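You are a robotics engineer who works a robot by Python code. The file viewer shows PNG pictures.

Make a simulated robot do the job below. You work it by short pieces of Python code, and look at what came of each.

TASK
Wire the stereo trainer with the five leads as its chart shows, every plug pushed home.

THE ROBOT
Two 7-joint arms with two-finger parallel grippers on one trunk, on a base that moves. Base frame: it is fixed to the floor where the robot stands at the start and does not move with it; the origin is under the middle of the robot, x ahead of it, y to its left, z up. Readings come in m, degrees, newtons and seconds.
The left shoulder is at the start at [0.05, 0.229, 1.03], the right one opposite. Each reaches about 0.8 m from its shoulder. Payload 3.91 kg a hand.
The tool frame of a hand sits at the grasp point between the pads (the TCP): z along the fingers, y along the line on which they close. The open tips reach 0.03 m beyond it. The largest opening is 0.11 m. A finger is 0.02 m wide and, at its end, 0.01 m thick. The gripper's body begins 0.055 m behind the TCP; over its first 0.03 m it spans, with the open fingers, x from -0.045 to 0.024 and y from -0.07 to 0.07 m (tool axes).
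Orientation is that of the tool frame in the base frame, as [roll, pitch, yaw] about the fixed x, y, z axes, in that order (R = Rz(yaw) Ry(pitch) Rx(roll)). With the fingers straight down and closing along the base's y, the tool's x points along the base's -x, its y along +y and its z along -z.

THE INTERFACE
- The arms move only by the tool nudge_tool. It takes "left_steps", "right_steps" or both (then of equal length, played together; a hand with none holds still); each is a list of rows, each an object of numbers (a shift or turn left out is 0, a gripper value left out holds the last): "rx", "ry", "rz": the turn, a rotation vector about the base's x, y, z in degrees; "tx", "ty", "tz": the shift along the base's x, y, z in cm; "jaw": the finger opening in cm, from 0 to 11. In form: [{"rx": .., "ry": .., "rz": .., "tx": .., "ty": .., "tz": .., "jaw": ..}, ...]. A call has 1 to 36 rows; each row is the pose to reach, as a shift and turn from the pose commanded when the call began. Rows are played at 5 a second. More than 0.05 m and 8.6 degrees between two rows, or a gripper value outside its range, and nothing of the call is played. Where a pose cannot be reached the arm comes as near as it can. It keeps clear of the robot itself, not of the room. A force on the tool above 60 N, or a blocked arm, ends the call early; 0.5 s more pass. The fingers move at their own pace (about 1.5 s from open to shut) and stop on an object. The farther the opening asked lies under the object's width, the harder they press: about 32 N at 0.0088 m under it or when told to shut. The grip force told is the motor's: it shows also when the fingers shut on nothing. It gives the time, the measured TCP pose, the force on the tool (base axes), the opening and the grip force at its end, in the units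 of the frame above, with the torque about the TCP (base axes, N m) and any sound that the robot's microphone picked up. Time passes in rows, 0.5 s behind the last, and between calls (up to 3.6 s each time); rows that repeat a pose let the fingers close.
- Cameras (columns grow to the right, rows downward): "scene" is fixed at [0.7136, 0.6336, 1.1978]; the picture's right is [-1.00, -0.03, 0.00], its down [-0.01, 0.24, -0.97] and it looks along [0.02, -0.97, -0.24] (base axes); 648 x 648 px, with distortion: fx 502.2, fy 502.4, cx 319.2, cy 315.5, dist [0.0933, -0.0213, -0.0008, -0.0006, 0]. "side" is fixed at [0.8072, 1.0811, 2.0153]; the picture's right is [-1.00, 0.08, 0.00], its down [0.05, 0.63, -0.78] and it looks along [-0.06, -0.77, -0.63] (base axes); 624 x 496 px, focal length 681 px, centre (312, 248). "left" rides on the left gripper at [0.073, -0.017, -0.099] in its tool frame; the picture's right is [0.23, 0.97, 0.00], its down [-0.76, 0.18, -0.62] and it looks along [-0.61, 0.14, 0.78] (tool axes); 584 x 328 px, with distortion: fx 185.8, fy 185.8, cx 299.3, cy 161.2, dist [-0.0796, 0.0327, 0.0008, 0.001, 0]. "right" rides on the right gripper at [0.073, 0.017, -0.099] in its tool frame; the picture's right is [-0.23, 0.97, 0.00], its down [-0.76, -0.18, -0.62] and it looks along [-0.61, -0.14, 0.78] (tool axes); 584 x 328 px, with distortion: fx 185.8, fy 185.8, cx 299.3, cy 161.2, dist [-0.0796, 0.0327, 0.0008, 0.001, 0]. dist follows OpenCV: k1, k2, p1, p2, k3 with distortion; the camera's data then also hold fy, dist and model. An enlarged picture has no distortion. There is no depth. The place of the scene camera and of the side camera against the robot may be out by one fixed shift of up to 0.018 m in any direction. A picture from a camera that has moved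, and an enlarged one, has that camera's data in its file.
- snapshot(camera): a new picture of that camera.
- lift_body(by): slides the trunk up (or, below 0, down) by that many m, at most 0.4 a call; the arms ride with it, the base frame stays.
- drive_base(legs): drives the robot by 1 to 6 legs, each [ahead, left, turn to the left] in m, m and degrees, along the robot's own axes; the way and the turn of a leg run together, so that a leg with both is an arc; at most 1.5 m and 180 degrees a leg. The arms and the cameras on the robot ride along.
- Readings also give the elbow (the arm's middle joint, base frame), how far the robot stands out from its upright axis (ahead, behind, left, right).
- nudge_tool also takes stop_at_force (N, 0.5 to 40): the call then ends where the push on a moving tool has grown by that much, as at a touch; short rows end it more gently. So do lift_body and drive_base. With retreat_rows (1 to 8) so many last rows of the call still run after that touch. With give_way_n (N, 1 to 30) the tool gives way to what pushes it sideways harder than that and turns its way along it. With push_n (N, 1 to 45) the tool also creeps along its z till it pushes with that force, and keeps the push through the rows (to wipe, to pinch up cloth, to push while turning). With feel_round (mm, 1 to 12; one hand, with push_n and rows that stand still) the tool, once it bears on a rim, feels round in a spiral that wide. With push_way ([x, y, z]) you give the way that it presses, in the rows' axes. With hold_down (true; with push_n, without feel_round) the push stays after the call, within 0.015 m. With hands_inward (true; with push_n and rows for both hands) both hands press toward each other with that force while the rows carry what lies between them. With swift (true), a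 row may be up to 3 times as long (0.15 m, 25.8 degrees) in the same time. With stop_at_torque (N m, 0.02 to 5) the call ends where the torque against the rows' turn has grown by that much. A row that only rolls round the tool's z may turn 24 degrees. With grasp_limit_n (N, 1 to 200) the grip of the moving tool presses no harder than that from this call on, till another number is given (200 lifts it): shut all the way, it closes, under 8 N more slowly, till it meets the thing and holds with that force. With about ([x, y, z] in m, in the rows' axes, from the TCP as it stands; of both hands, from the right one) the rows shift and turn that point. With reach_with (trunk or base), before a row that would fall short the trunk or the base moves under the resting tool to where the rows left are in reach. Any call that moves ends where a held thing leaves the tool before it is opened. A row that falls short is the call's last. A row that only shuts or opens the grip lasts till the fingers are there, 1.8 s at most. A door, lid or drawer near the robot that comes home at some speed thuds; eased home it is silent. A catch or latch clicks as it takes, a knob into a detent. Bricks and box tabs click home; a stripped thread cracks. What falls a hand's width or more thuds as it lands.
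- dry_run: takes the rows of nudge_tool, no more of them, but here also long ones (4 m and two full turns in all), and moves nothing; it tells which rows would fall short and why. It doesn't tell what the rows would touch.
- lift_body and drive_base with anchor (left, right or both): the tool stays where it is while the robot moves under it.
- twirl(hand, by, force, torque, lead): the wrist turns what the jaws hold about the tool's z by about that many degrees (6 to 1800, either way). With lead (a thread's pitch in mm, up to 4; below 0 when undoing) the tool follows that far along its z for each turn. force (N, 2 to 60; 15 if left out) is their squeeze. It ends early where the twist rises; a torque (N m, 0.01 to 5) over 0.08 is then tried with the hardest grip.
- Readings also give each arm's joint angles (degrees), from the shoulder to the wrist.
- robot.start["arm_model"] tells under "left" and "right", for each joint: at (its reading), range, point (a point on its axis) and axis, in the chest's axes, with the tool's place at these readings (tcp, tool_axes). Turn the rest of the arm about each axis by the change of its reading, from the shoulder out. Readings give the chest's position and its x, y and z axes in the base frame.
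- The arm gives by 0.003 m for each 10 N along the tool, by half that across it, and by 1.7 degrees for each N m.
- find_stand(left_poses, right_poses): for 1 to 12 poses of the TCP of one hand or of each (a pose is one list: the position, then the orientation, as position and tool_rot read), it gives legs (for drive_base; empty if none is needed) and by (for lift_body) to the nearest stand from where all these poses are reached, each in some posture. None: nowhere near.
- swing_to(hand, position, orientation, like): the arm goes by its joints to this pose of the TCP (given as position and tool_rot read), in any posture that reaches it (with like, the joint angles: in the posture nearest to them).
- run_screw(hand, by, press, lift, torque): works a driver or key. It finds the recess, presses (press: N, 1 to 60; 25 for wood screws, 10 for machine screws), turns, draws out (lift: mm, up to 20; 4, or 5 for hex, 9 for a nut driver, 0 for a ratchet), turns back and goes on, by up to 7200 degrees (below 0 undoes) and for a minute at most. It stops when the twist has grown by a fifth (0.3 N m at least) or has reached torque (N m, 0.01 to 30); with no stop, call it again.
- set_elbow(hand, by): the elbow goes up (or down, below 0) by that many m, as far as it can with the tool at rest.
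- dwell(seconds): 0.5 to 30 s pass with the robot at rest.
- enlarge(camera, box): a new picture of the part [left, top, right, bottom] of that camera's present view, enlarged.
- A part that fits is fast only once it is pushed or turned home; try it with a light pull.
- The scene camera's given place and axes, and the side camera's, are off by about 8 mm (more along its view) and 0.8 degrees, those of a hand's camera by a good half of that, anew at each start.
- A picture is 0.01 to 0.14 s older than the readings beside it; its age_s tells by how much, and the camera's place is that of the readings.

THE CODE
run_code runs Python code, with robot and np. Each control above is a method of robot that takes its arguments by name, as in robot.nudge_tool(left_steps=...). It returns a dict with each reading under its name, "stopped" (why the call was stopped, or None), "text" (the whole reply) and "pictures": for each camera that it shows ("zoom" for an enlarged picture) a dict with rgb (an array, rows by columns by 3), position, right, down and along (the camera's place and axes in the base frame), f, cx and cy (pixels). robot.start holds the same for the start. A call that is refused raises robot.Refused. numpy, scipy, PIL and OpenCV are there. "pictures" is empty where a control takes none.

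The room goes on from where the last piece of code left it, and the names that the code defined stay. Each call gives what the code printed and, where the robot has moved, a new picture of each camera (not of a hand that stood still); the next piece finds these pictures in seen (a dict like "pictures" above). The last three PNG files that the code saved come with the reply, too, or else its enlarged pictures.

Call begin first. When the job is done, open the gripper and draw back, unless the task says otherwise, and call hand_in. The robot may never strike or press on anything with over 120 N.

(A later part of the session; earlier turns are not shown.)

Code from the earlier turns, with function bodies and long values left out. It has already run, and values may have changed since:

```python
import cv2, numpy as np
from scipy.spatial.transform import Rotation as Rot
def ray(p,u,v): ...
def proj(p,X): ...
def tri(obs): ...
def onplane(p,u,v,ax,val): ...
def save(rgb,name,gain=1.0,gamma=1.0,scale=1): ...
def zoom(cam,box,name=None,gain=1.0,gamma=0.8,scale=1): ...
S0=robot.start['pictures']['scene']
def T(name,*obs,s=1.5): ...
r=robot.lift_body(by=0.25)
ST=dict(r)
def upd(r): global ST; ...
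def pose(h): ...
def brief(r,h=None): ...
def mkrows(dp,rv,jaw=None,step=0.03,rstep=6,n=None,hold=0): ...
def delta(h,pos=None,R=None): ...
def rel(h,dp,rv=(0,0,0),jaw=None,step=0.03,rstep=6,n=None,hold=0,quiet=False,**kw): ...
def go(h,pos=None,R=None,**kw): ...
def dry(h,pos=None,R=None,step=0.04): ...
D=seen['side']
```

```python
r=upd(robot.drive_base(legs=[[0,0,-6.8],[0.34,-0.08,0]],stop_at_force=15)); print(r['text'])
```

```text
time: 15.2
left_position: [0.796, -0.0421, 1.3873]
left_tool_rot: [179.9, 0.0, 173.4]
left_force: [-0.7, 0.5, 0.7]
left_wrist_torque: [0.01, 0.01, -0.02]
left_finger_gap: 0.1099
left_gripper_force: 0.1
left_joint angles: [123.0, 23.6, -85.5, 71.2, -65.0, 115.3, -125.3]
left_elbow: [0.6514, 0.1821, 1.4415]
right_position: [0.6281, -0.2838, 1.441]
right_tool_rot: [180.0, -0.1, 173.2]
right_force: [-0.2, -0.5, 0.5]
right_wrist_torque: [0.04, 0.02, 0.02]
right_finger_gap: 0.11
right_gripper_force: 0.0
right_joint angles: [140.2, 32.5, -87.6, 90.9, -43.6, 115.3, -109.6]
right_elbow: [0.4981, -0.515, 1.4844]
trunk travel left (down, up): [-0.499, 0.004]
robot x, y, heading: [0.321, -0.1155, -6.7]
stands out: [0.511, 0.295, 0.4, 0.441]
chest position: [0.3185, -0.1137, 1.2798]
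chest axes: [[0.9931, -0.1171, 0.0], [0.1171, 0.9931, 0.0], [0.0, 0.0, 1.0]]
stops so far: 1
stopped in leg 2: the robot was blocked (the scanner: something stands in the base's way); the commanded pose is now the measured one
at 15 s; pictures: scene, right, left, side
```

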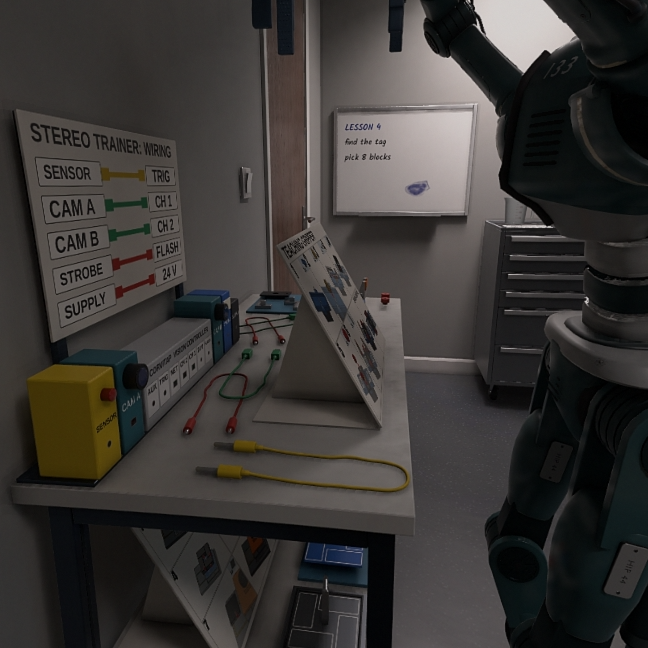

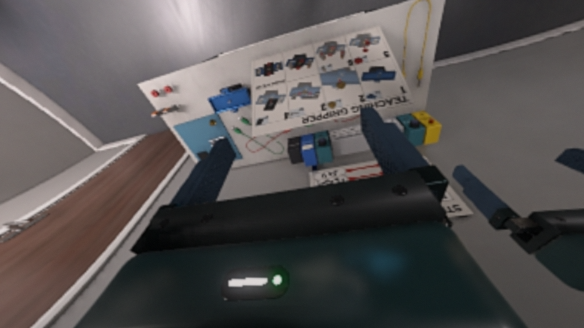

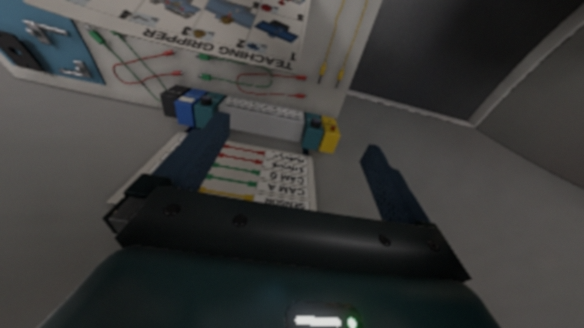

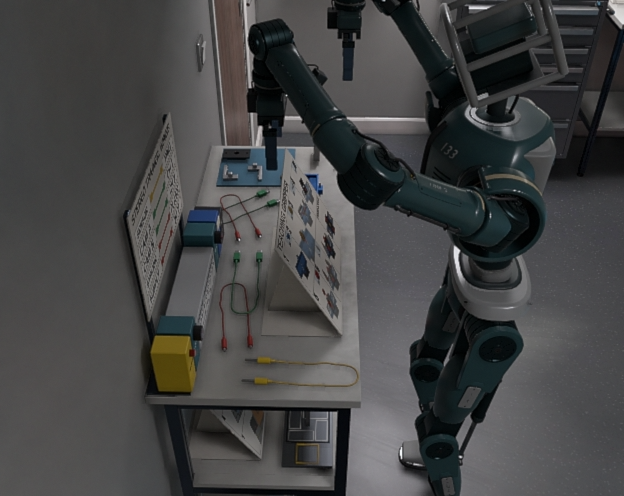

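```python
import time
AM=robot.start['arm_model']
def fk(h,q,chest=None):
    m=AM[h]; Rc=np.eye(3); t=np.zeros(3); pts=[]; axs=[]
    for i in range(7):
        p=np.array(m['point'][i]); a=np.array(m['axis'][i]); a=a/np.linalg.norm(a)
        pts.append(Rc@p+t); axs.append(Rc@a)
        Ri=Rot.from_rotvec(a*np.radians(q[i]-m['at'][i])).as_matrix()
        t=Rc@(p-Ri@p)+t; Rc=Rc@Ri
    tcp=Rc@np.array(m['tcp'])+t; Rt=Rc@np.array(m['tool_axes']).T
    if chest is None: chest=(np.array(ST['chest position']),np.array(ST['chest axes']).T)
    c,C=chest
    return np.array(pts)@C.T+c, C@tcp+c, C@Rt, np.array(axs)@C.T
for h in('left','right'):
    P,t,Rt,_=fk(h,ST[h+'_joint angles']); print(P,t,pose(h)[0],Rot.from_matrix(Rt).as_euler('xyz',degrees=True))
t0=time.time()
z=zoom('left',[180,40,375,150],'a.png',1.3,scale=1.5); print(time.time()-t0,z['rgb'].shape,{k:v for k,v in z.items() if k!='rgb'})
z=zoom('left',[80,20,275,130],'b.png',1.3,scale=1.5); print({k:v for k,v in z.items() if k!='rgb'})
```

```text
[[ 0.3874  0.0439  1.2798]
 [ 0.395   0.1079  1.2798]
 [ 0.4704  0.1365  1.3262]
 [ 0.6498  0.1844  1.4402]
 [ 0.7056  0.1203  1.489 ]
 [ 0.7942 -0.0414  1.5765]
 [ 0.7942 -0.0414  1.5215]] [ 0.7942 -0.0416  1.3865] [ 0.796  -0.0421  1.3873] [-179.9018    0.0263  173.4259]
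[[ 0.3489 -0.283   1.2798]
 [ 0.3413 -0.347   1.2798]
 [ 0.3854 -0.4025  1.34  ]
 [ 0.4962 -0.5159  1.4895]
 [ 0.5442 -0.45    1.5437]
 [ 0.626  -0.2847  1.6312]
 [ 0.6261 -0.2848  1.5762]] [ 0.6262 -0.2846  1.4412] [ 0.6281 -0.2838  1.441 ] [179.9239   0.081  173.2488]
1.055518627166748 (327, 584, 3) {'position': array([ 0.721 , -0.0522,  1.4861]), 'right': array([-0.114 ,  0.9935, -0.0007]), 'down': array([0.7766, 0.0896, 0.6235]), 'along': array([ 0.6196,  0.0705, -0.7818]), 'f': 523.1, 'cx': 358.2, 'cy': 358.8, 'age_s': 0.043}
{'position': array([ 0.721 , -0.0522,  1.4861]), 'right': array([-0.114 ,  0.9935, -0.0007]), 'down': array([0.7766, 0.0896, 0.6235]), 'along': array([ 0.6196,  0.0705, -0.7818]), 'f': 516.6, 'cx': 646.2, 'cy': 414.1, 'age_s': 0.043}
at 15 s; pictures: a.png, b.png
```

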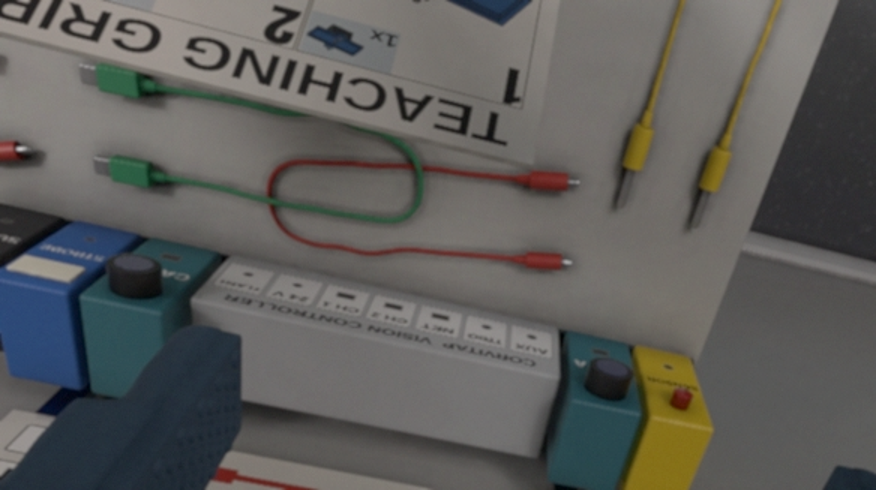

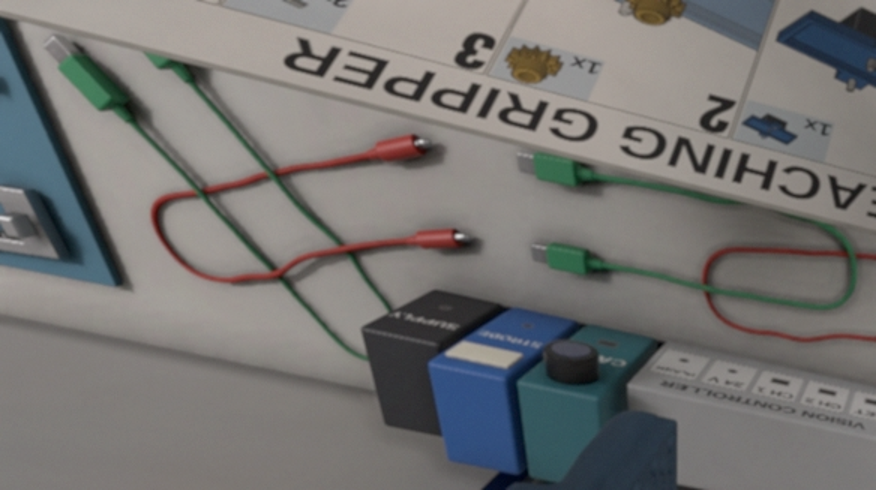

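```python
from scipy.optimize import least_squares
PSI=np.radians(-6.55); O=np.array([0.9607,0,0.0])
def setB():
    global RB,RBm
    RB=Rot.from_rotvec([0,0,PSI]); RBm=RB.as_matrix()
setB()
def B2W(p): return np.array(p,float)@RBm.T+O
def W2B(p): return (np.array(p,float)-O)@RBm
Rdown=Rot.from_euler('xyz',[180,0,180],degrees=True)
def toolR(yaw=0,pitch=0,roll=0,flip=False):
    # yaw: plug direction in the bench frame; pitch: hand leans back toward the cable; roll: about the plug axis
    R=RB*Rot.from_euler('z',yaw,degrees=True)*Rot.from_euler('x',roll,degrees=True)*Rot.from_euler('y',-pitch,degrees=True)*Rdown
    return R*Rot.from_euler('z',180,degrees=True) if flip else R
print(toolR(0,20).as_matrix())
def chest_at(u,v,head):
    return B2W([u,v,1.28]),(RB*Rot.from_euler('z',head,degrees=True)).as_matrix()
def ik(h,pos,R,q0,chest=None,extra=None,w=1e-4):
    lo,hi=np.array(AM[h]['range']).T
    Rm=R.as_matrix(); q0=np.clip(q0,lo+1,hi-1)
    def f(q):
        P,t,Rt,_=fk(h,q,chest)
        e=[*(t-pos),*(0.2*Rot.from_matrix(Rt@Rm.T).as_rotvec()),*(w*np.radians(q-q0))]
        if extra: e+=list(extra(P,q))
        return np.array(e)
    s=least_squares(f,q0,bounds=(lo,hi),xtol=1e-6,ftol=1e-8,max_nfev=60)
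    return s.x,np.linalg.norm(s.fun[:6])
def fore_clear(P):
    Pb=W2B(P); e,w=Pb[3],Pb[5]
    s=np.linspace(0,1,25)[:,None]; L=w+(e-w)*s
    dv=np.maximum(0,np.maximum(L[:,1]+0.035,-0.416-L[:,1]))
    return np.min(np.sqrt((L[:,0]+0.165)**2+(L[:,2]-1.13)**2+dv**2))
print('chest',W2B(ST['chest position']))
for head,v0 in [(0,0.05),(0,-0.15),(30,-0.25),(45,-0.35),(60,-0.4),(75,-0.5),(90,-0.55),(90,-0.45)]:
    ch=chest_at(-0.625,v0,head)
    R=toolR(0,20); pos=B2W([-0.025,-0.13,0.94])
    out=[]
    for ez in (1.2,1.27,1.34,1.4):
        q,e=ik('right',pos,R,np.array([90,50,-87,70,-40,60,-100.]),ch,extra=lambda P,q:[0.02*(P[3][2]-ez)])
        P=fk('right',q,ch)[0]
        print(head,v0,'err %.4f'%e,q.round(0),'elb',W2B(P[3]).round(2),'clear %.3f'%fore_clear(P))
```

```text
[[-0.9336  0.1141  0.3398]
 [ 0.1072  0.9935 -0.039 ]
 [-0.342   0.     -0.9397]]
chest [-0.625  -0.1862  1.2798]
0 0.05 err 0.0000 [  74.   30.  -93.   73. -116.   61. -129.] elb [-0.31 -0.32  1.2 ] clear 0.016
0 0.05 err 0.0000 [  90.   26. -123.   73.  -99.   46. -123.] elb [-0.29 -0.3   1.27] clear 0.037
0 0.05 err 0.0000 [ 101.   15. -147.   73.  -78.   31. -124.] elb [-0.28 -0.25  1.32] clear 0.048
0 0.05 err 0.0000 [ 101.   15. -147.   73.  -78.   31. -124.] elb [-0.28 -0.25  1.32] clear 0.048
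0 -0.15 err 0.0000 [  76.   -1.  -99.   51. -114.   64. -120.] elb [-0.28 -0.35  1.2 ] clear 0.020
0 -0.15 err 0.0000 [  91.   -9. -135.   51.  -78.   46. -117.] elb [-0.27 -0.32  1.27] clear 0.040
0 -0.15 err 0.0000 [  95.  -14. -147.   51.  -63.   40. -120.] elb [-0.28 -0.29  1.29] clear 0.042
0 -0.15 err 0.0001 [  95.  -14. -147.   51.  -63.   40. -120.] elb [-0.28 -0.29  1.29] clear 0.042
30 -0.25 err 0.0000 [  74.   30.  -94.   76. -122.   72.  -96.] elb [-0.17 -0.41  1.2 ] clear 0.047
30 -0.25 err 0.0000 [  90.   25. -122.   76. -105.   57.  -89.] elb [-0.16 -0.38  1.27] clear 0.063
30 -0.25 err 0.0000 [ 102.   14. -147.   76.  -86.   41.  -87.] elb [-0.18 -0.33  1.33] clear 0.065
30 -0.25 err 0.0000 [ 102.   14. -147.   76.  -86.   41.  -87.] elb [-0.18 -0.33  1.33] clear 0.065
45 -0.35 err 0.0000 [  72.   36.  -92.   74. -122.   74.  -89.] elb [-0.13 -0.42  1.2 ] clear 0.061
45 -0.35 err 0.0000 [  90.   31. -122.   74. -103.   60.  -83.] elb [-0.13 -0.39  1.27] clear 0.070
45 -0.35 err 0.0000 [ 101.   21. -147.   74.  -85.   45.  -81.] elb [-0.15 -0.34  1.32] clear 0.069
45 -0.35 err 0.0000 [ 102.   21. -147.   74.  -85.   45.  -81.] elb [-0.15 -0.34  1.32] clear 0.069
60 -0.4 err 0.0000 [  67.   51.  -85.   81. -123.   76.  -84.] elb [-0.11 -0.42  1.2 ] clear 0.071
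60 -0.4 err 0.0000 [  90.   48. -121.   81. -107.   62.  -77.] elb [-0.1  -0.39  1.27] clear 0.074
60 -0.4 err 0.0000 [ 104.   38. -147.   81.  -93.   48.  -74.] elb [-0.12 -0.35  1.32] clear 0.073
60 -0.4 err 0.0000 [ 104.   38. -147.   81.  -93.   48.  -74.] elb [-0.12 -0.35  1.32] clear 0.073
75 -0.5 err 0.0000 [  63.   58.  -78.   74. -121.   76.  -84.] elb [-0.11 -0.42  1.2 ] clear 0.072
75 -0.5 err 0.0000 [  90.   55. -123.   74. -103.   61.  -78.] elb [-0.11 -0.39  1.27] clear 0.073
75 -0.5 err 0.0000 [ 102.   47. -147.   74.  -89.   50.  -76.] elb [-0.12 -0.36  1.31] clear 0.072
75 -0.5 err 0.0000 [ 102.   47. -147.   74.  -89.   50.  -76.] elb [-0.12 -0.36  1.31] clear 0.072
90 -0.55 err 0.0000 [  40.   72.  -53.   76. -122.   76.  -84.] elb [-0.11 -0.42  1.2 ] clear 0.071
90 -0.55 err 0.0000 [  90.   72. -122.   76. -104.   61.  -78.] elb [-0.11 -0.39  1.27] clear 0.073
90 -0.55 err 0.0000 [ 106.   67. -147.   76.  -95.   54.  -76.] elb [-0.12 -0.37  1.3 ] clear 0.073
90 -0.55 err 0.0000 [ 106.   67. -147.   76.  -95.   54.  -76.] elb [-0.12 -0.37  1.3 ] clear 0.073
90 -0.45 err 0.0000 [ 118.   92. -147.   96. -116.   65.  -75.] elb [-0.09 -0.39  1.26] clear 0.075
90 -0.45 err 0.0000 [  79.   91. -110.   96. -115.   63.  -74.] elb [-0.09 -0.39  1.27] clear 0.075
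90 -0.45 err 0.0000 [ -35.  106.  -12.   96. -104.   47.  -67.] elb [-0.1  -0.34  1.34] clear 0.075
90 -0.45 err 0.0002 [-45. 122. -18.  96. -93.  31. -63.] elb [-0.13 -0.27  1.38] clear 0.072
at 15 s; pictures: none, as the robot has not moved
```

```python
def base_B():
    x,y,h=ST['robot x, y, heading']; p=W2B([x,y,0]); return p[0],p[1],h-np.degrees(PSI)
def drive_to(u,v,head=None,**kw):
    u0,v0,h0=base_B(); a=np.radians(h0); du,dv=u-u0,v-v0
    legs=[[float(du*np.cos(a)+dv*np.sin(a)),float(-du*np.sin(a)+dv*np.cos(a)),0]]
    if head is not None: legs.append([0,0,float(head-h0)])
    r=upd(robot.drive_base(legs=legs,**kw)); print('base',np.round(base_B(),3),'stopped',r['stopped']); return r
r=drive_to(-0.76,-0.35,50)
r=drive_to(-0.63,-0.35)
print(r['text'])
```

```text
base [-0.758 -0.353 49.85 ] stopped None
base [-0.626 -0.353 50.15 ] stopped None
time: 21.4
left_position: [0.5436, 0.1309, 1.3858]
left_tool_rot: [-179.9, 0.0, -136.4]
left_force: [-0.7, 2.2, 0.1]
left_wrist_torque: [-0.04, -0.05, 0.01]
left_finger_gap: 0.1099
left_gripper_force: 0.1
left_joint angles: [123.1, 23.6, -85.5, 71.2, -65.0, 115.4, -125.3]
left_elbow: [0.2788, 0.1656, 1.4383]
right_position: [0.6226, -0.1519, 1.4411]
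right_tool_rot: [179.9, 0.1, -136.5]
right_force: [-0.3, -0.3, 0.0]
right_wrist_torque: [0.01, 0.0, 0.0]
right_finger_gap: 0.11
right_gripper_force: 0.1
right_joint angles: [140.1, 32.5, -87.6, 90.9, -43.6, 115.3, -109.6]
right_elbow: [0.7183, -0.3994, 1.4876]
trunk travel left (down, up): [-0.499, 0.004]
robot x, y, heading: [0.2984, -0.2792, 43.6]
stands out: [0.51, 0.295, 0.401, 0.44]
chest position: [0.2949, -0.2795, 1.2796]
chest axes: [[0.7253, 0.6884, 0.0006], [-0.6884, 0.7253, -0.0009], [-0.001, 0.0003, 1.0]]
stops so far: 1
at 21 s; pictures: scene, right, left, side
```

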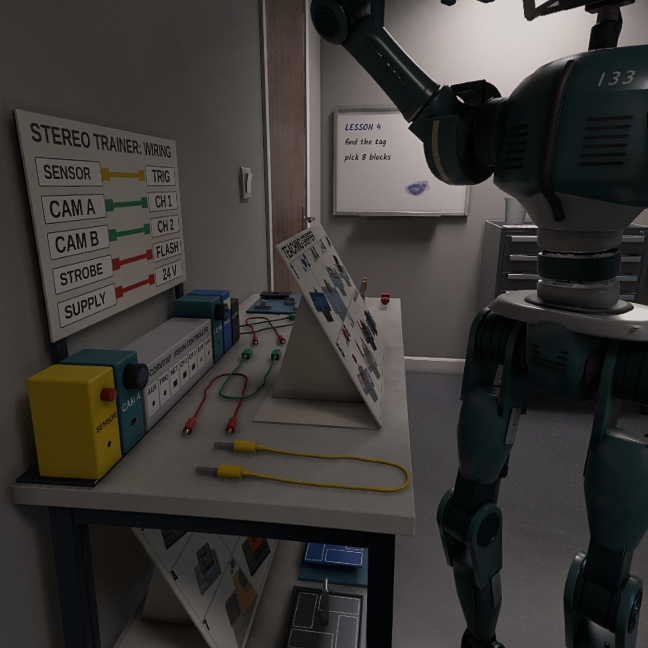

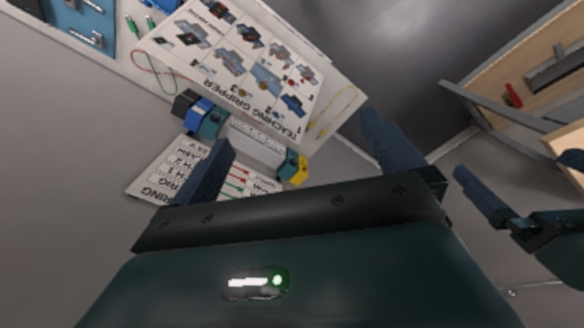

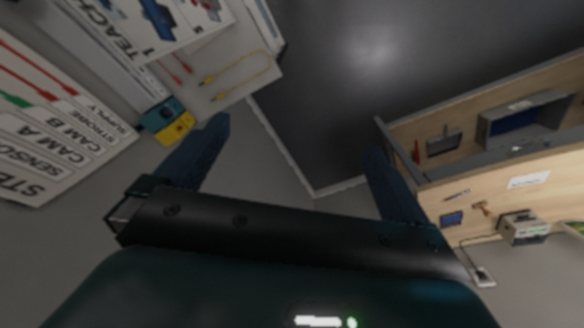

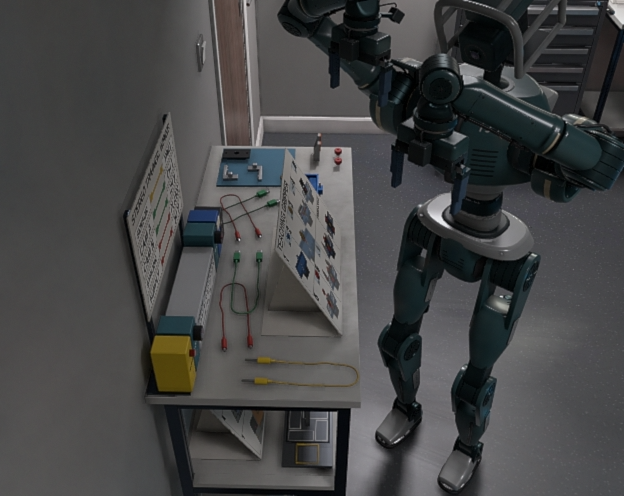

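```python
H='right'
def show(h=H):
    p,R=pose(h); P=fk(h,ST[h+'_joint angles'])[0]
    print('tcpB',W2B(p),'elbB',W2B(P[3]).round(3),'wristB',W2B(P[5]).round(3),'poster clear %.3f'%fore_clear(P),'chestB',W2B(ST['chest position']).round(3))
dry(H,B2W([-0.10,-0.15,1.27]),toolR(0,0))
r=go(H,B2W([-0.10,-0.15,1.27]),toolR(0,0),step=0.02,rstep=4); show()
```

```text
every row is in reach
t 24.8 stopped: None
  right [0.8466, -0.1396, 1.2687] [-179.9, -0.1, 173.5] F [-0.4, 0.0, -0.5] gap 0.11 gf 0.0 q [128.5, 43.6, -115.8, 83.2, -63.7, 95.8, -95.5] elb [0.7652, -0.4254, 1.4184]
  # right joints allow a turn about the tool's z of: [270.0, -80.0]
  # stops so far: 1
tcpB [-0.0974 -0.1517  1.2687] elbB [-0.143 -0.446  1.421] wristB [-0.098 -0.151  1.46 ] poster clear 0.293 chestB [-0.627 -0.354  1.28 ]
at 25 s; pictures: scene, right, side
```

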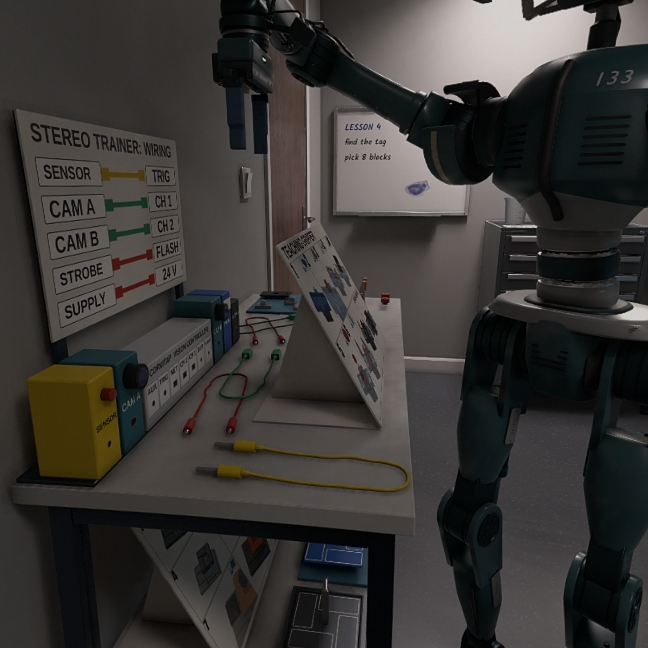

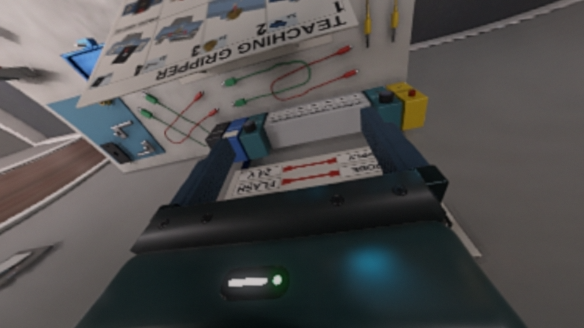

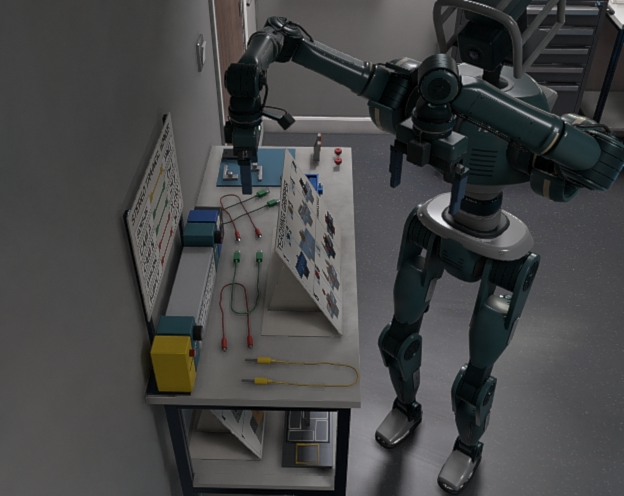

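```python
import pickle
CUR={}
def snap(cam):
    p=robot.snapshot(camera=cam)['pictures'][cam]; CUR[cam]=p; return p
def virt(z,look,up,f,size):
    o=np.array(z['position']); a=np.array(look)-o; a/=np.linalg.norm(a)
    rr=np.cross(a,up); rr/=np.linalg.norm(rr); d=np.cross(a,rr)
    W,Hh=size
    Kv=np.array([[f,0,W/2],[0,f,Hh/2],[0,0,1]]); Kz=np.array([[z['f'],0,z['cx']],[0,z['f'],z['cy']],[0,0,1]])
    Rz=np.array([z['right'],z['down'],z['along']]); Rv=np.array([rr,d,a])
    Hm=Kz@Rz@Rv.T@np.linalg.inv(Kv)
    im=cv2.warpPerspective(z['rgb'],Hm,size,flags=cv2.INTER_CUBIC|cv2.WARP_INVERSE_MAP)
    m=cv2.warpPerspective(np.ones(z['rgb'].shape[:2],np.uint8),Hm,size,flags=cv2.INTER_NEAREST|cv2.WARP_INVERSE_MAP)
    m=cv2.erode(m,np.ones((7,7),np.uint8))
    return dict(rgb=im,mask=m,position=o,right=rr,down=d,along=a,f=f,cx=W/2,cy=Hh/2)
def view(cam,lookB,width,name=None,size=(1000,750),upB=(0.7,0,0.7),gain=1.3,gamma=0.8,tiles=None):
    # upright view of a patch 'width' m wide round lookB, stitched from enlargements
    p=snap(cam); look=B2W(lookB); up=RBm@np.array(upB,float)
    f=size[0]*np.linalg.norm(look-p['position'])/width
    Hh,W=p['rgb'].shape[:2]
    v=virt(dict(p,rgb=p['rgb']),look,up,f,size)
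    g=np.array([[x,y] for x in np.linspace(0,size[0],7) for y in np.linspace(0,size[1],7)])
    X=np.array([v['position']+ray(v,*q)[1] for q in g]); uv=proj(p,X)
    l,t=np.maximum(uv.min(0)-2,0); rt,b=np.minimum(uv.max(0)+2,[W,Hh])
    k=min(6,max(1.5,f/p['f']))
    nx=int(np.ceil((rt-l)/(W/k*1.25))); ny=int(np.ceil((b-t)/(Hh/k*1.25)))
    if tiles: nx,ny=tiles
    out=np.zeros((size[1],size[0],3),np.uint8); done=np.zeros(size[::-1],bool)
    for i in range(nx):
        for j in range(ny):
            bx=[max(0,l+(rt-l)*i/nx-4),max(0,t+(b-t)*j/ny-4),min(W,l+(rt-l)*(i+1)/nx+4),min(Hh,t+(b-t)*(j+1)/ny+4)]
            z=robot.enlarge(camera=cam,box=[int(round(x)) for x in bx])['pictures']['zoom']
            w=virt(z,look,up,f,size); m=(w['mask']>0)&~done; out[m]=w['rgb'][m]; done|=m
    v['rgb']=out; v['cam']=cam; v.pop('mask')
    v['base']=dict(right=np.array(p['right']),down=np.array(p['down']),along=np.array(p['along']))
    if cam in('left','right'): v['tool']=pose(cam)
    if name: save(out,name,gain,gamma)
    return v
t0=time.time()
V={}
V['s1']=view('right',[-0.03,-0.15,0.9],0.75,'a.png',size=(1500,700))
print(time.time()-t0)
V['hs1']=view('scene',[-0.1,-0.15,1.33],0.3,'b.png',size=(900,900),upB=(0,0,1),gain=2,gamma=0.6)
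V['hd1']=view('side',[-0.1,-0.15,1.36],0.36,'c.png',size=(900,900),upB=(0,0,1),gain=2,gamma=0.6)
```

```text
8.973298072814941
at 25 s; pictures: a.png, b.png, c.png
```

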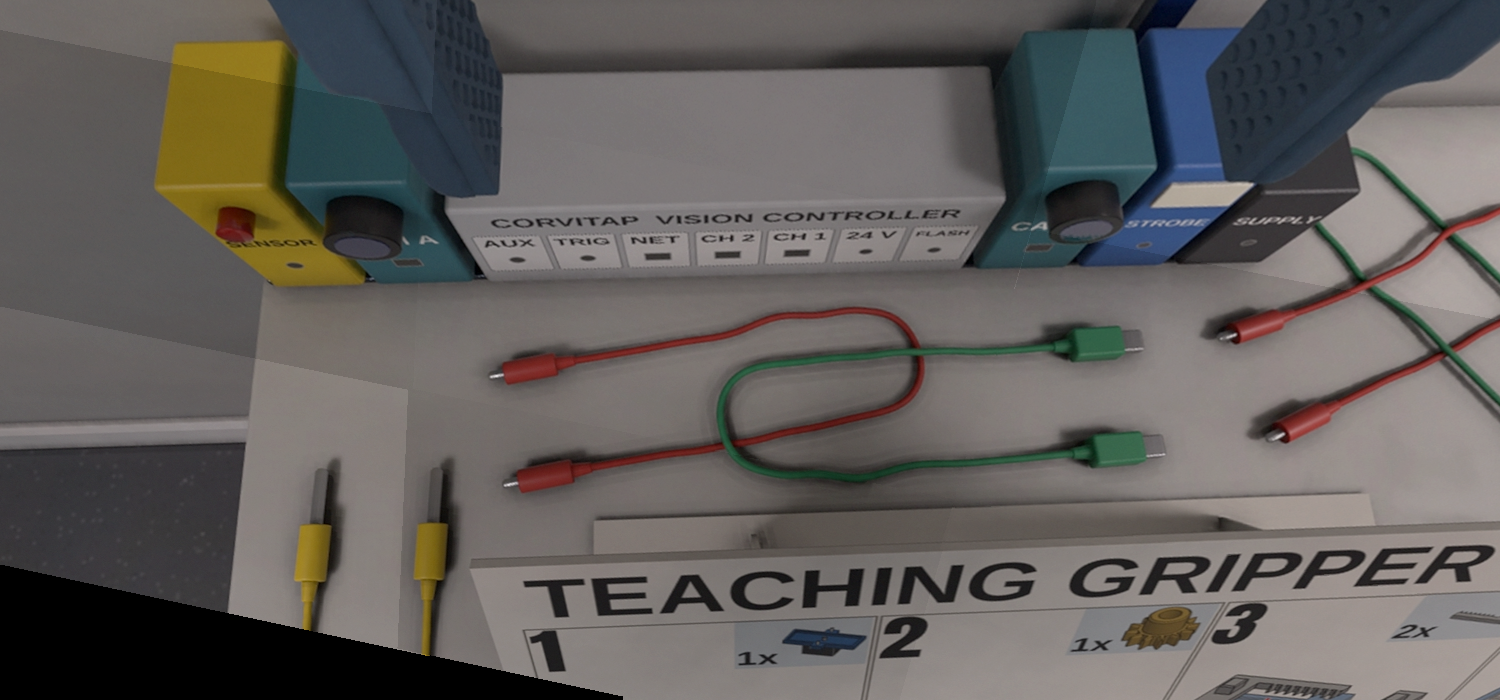

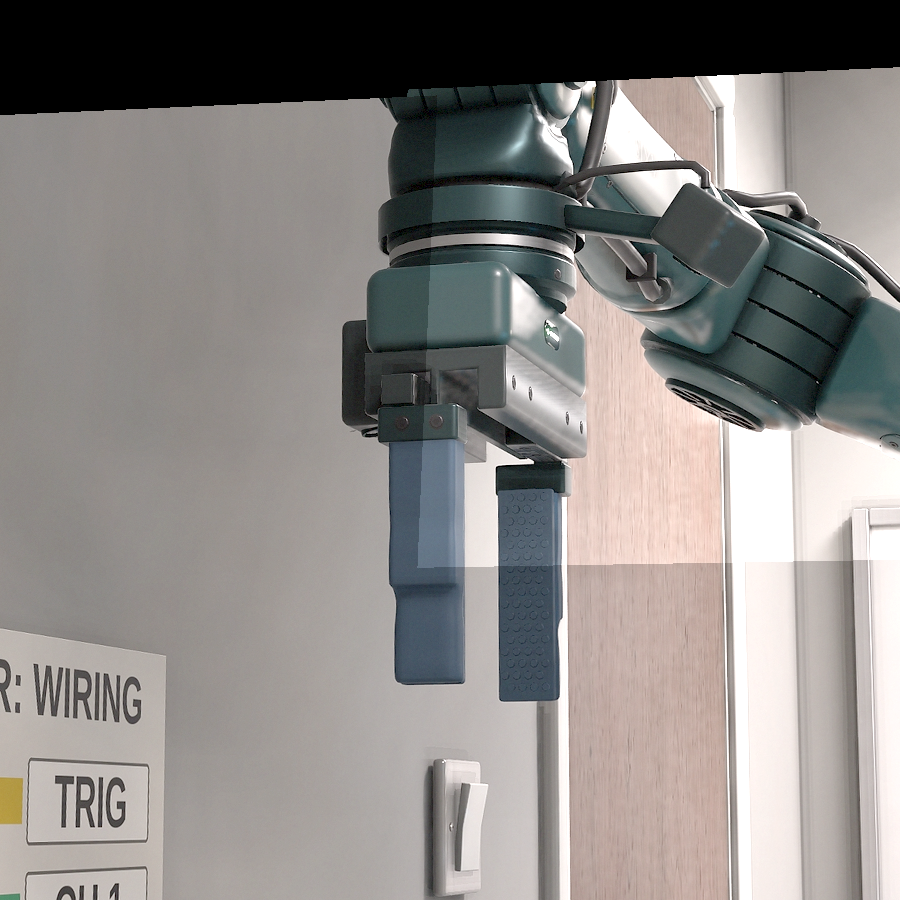

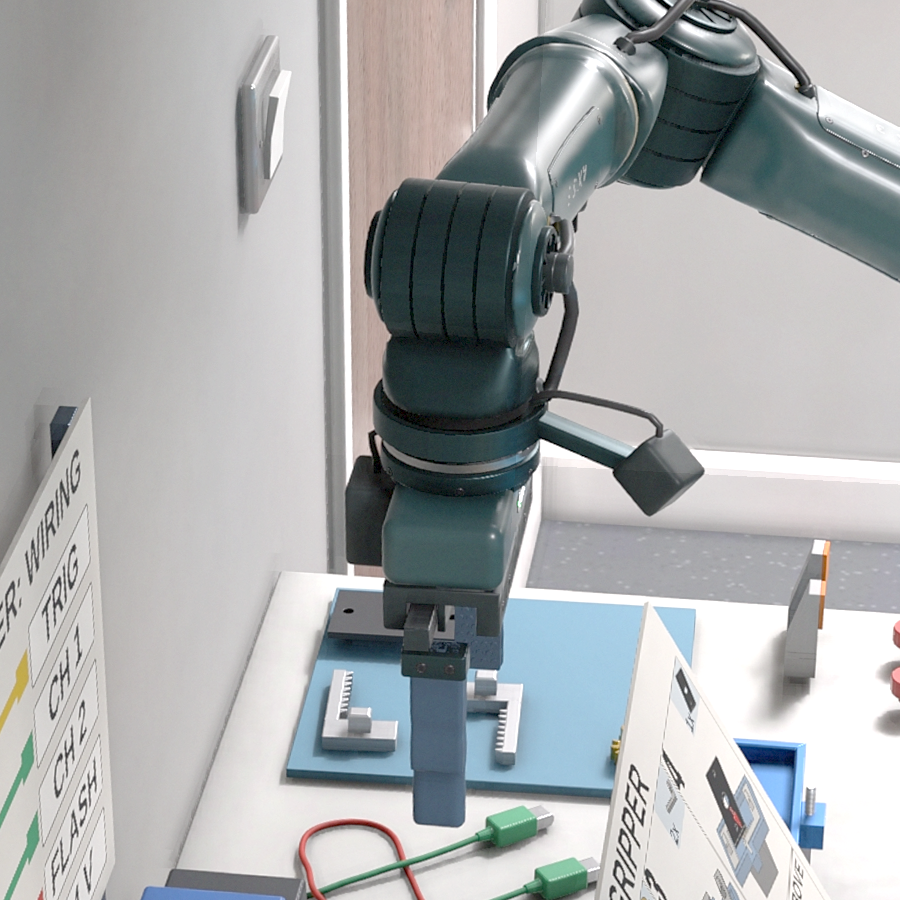

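```python
r=go(H,B2W([-0.07,0.0,1.16]),toolR(0,0),step=0.02,rstep=4); show()
V['s2']=view('right',[-0.03,-0.03,0.9],0.55,'a.png',size=(1400,800))
r=go(H,B2W([-0.07,-0.30,1.16]),toolR(0,0),step=0.02,rstep=4); show()
V['s3']=view('right',[-0.03,-0.31,0.9],0.55,'b.png',size=(1400,800))
```

```text
t 27.3 stopped: None
  right [0.8914, 0.0075, 1.1608] [-179.8, -0.2, 173.5] F [-0.2, -1.0, 0.0] gap 0.11 gf 0.0 q [105.5, 15.5, -115.3, 41.2, -64.4, 88.2, -108.3] elb [0.7494, -0.2554, 1.3513]
  # right joints allow a turn about the tool's z of: [280.0, -60.0]
  # stops so far: 1
tcpB [-0.0697 -0.0005  1.1608] elbB [-0.18  -0.279  1.353] wristB [-0.07   0.001  1.351] poster clear 0.223 chestB [-0.627 -0.354  1.28 ]
t 30.8 stopped: None
  right [0.8564, -0.2896, 1.1589] [179.6, 0.2, 173.2] F [0.7, -0.1, -0.8] gap 0.11 gf 0.1 q [127.6, 75.9, -120.6, 108.2, -80.1, 92.6, -99.5] elb [0.7516, -0.5715, 1.3305]
  # right joints allow a turn about the tool's z of: [270.0, -70.0]
  # stops so far: 1
tcpB [-0.0706 -0.2996  1.1589] elbB [-0.143 -0.592  1.329] wristB [-0.073 -0.3    1.348] poster clear 0.218 chestB [-0.629 -0.354  1.28 ]
at 31 s; pictures: scene, right, side, a.png, b.png
```

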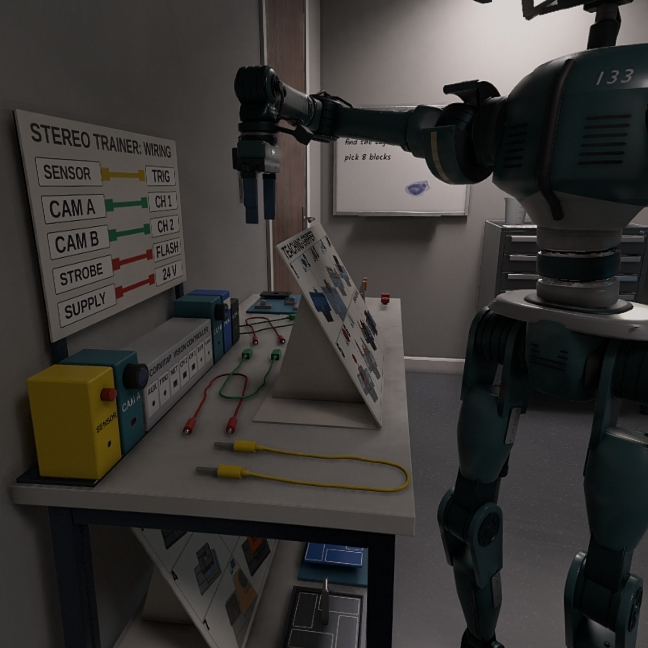

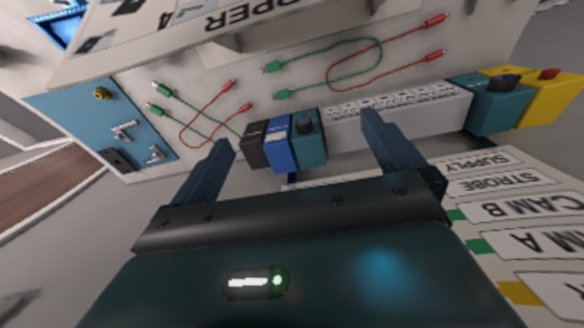

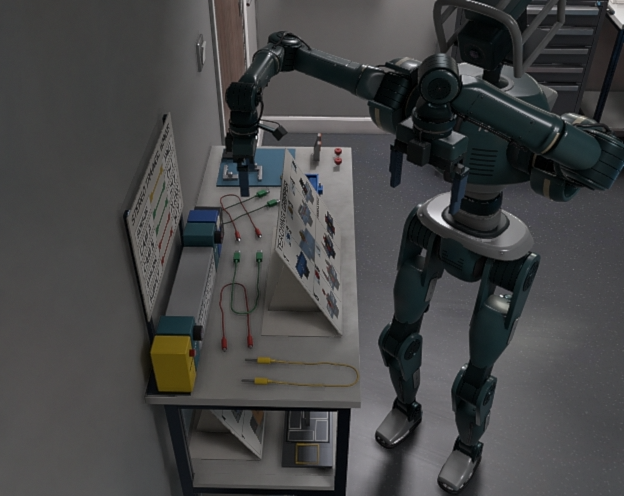

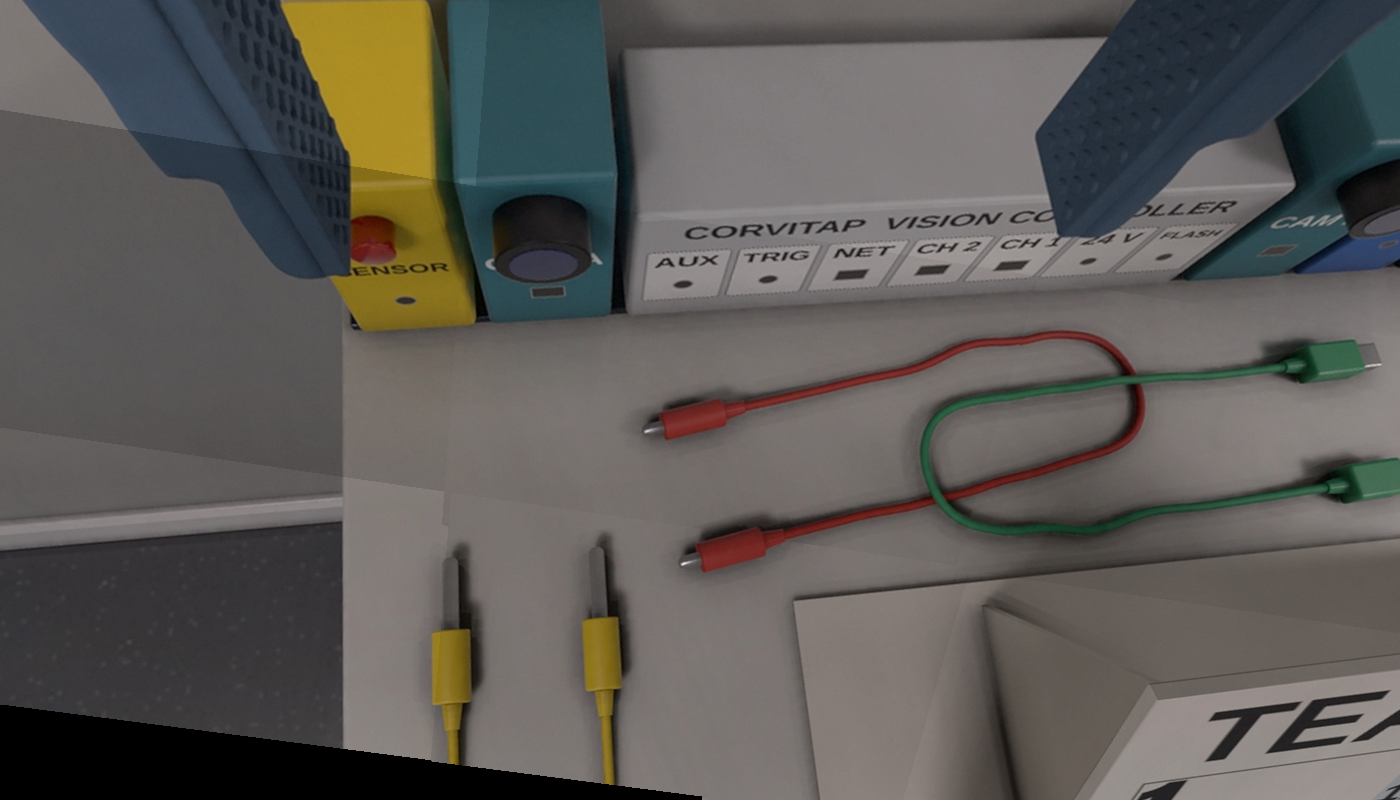

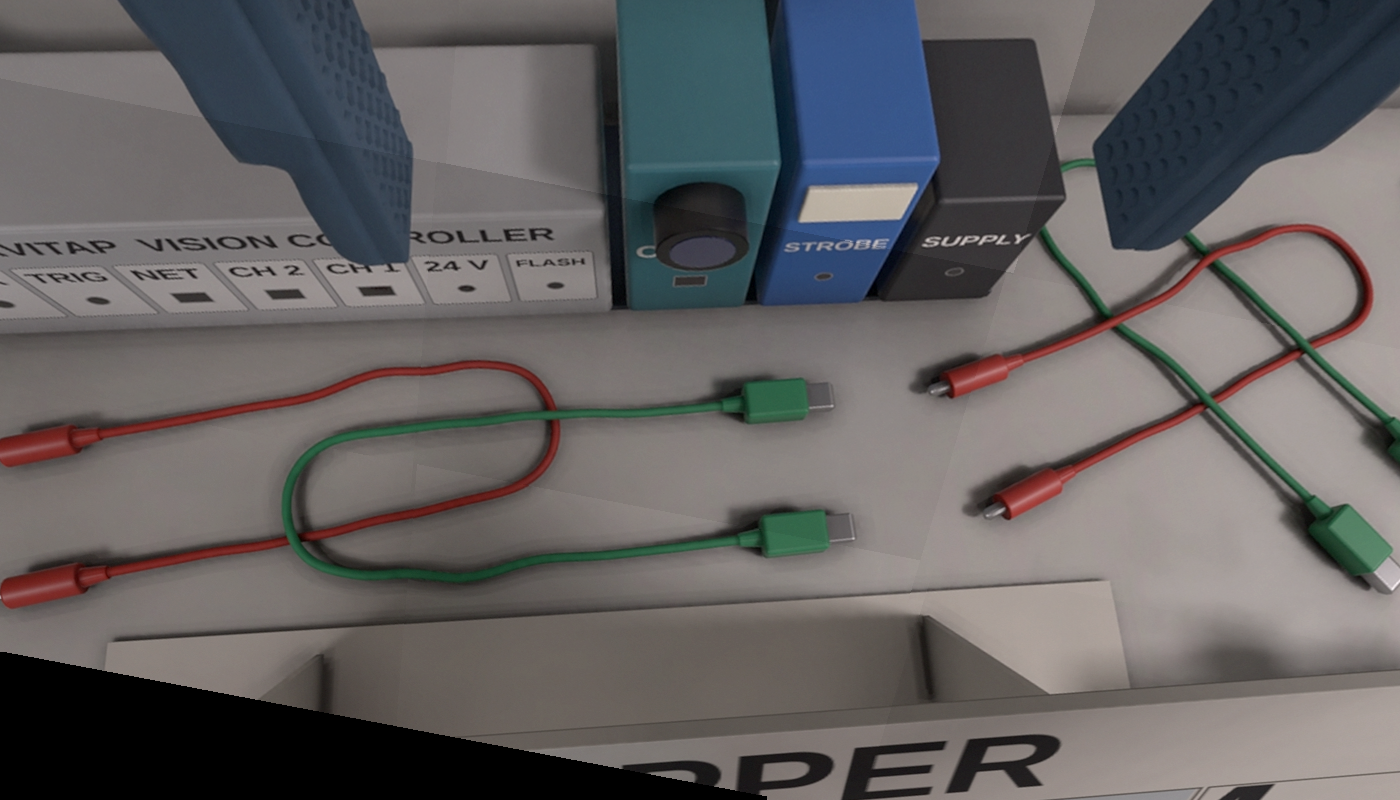

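```python
r=go(H,B2W([-0.09,-0.33,1.2]),toolR(60,0),step=0.02,rstep=5); show()
V['s4']=view('right',[-0.04,-0.17,0.9],0.55,'a.png',size=(1400,800))
r=go(H,B2W([-0.10,-0.08,1.2]),toolR(-80,0),step=0.02,rstep=5); show()
V['s5']=view('right',[-0.05,-0.25,0.9],0.6,'b.png',size=(1400,800))
```

```text
t 33.7 stopped: None
  right [0.8318, -0.3158, 1.1998] [179.9, 0.0, -126.5] F [0.5, 0.7, -0.5] gap 0.11 gf 0.1 q [128.9, 81.0, -111.5, 112.5, -77.9, 103.3, -158.1] elb [0.7395, -0.5935, 1.3164]
  # right joints allow a turn about the tool's z of: [330.0, -10.0]
  # stops so far: 1
tcpB [-0.092  -0.3284  1.1998] elbB [-0.152 -0.614  1.317] wristB [-0.092 -0.329  1.39 ] poster clear 0.234 chestB [-0.629 -0.354  1.28 ]
t 40.0 stopped: None
  right [0.8528, -0.0664, 1.2025] [-179.8, 0.1, 93.4] F [0.3, 0.3, 0.1] gap 0.11 gf 0.1 q [121.4, 31.2, -123.0, 73.0, -59.9, 84.5, -17.5] elb [0.7638, -0.3539, 1.4111]
  # right joints allow a turn about the tool's z of: [190.0, -160.0]
  # stops so far: 1
tcpB [-0.0996 -0.0783  1.2025] elbB [-0.155 -0.373  1.413] wristB [-0.099 -0.079  1.394] poster clear 0.272 chestB [-0.629 -0.354  1.28 ]
at 40 s; pictures: scene, right, side, a.png, b.png
```

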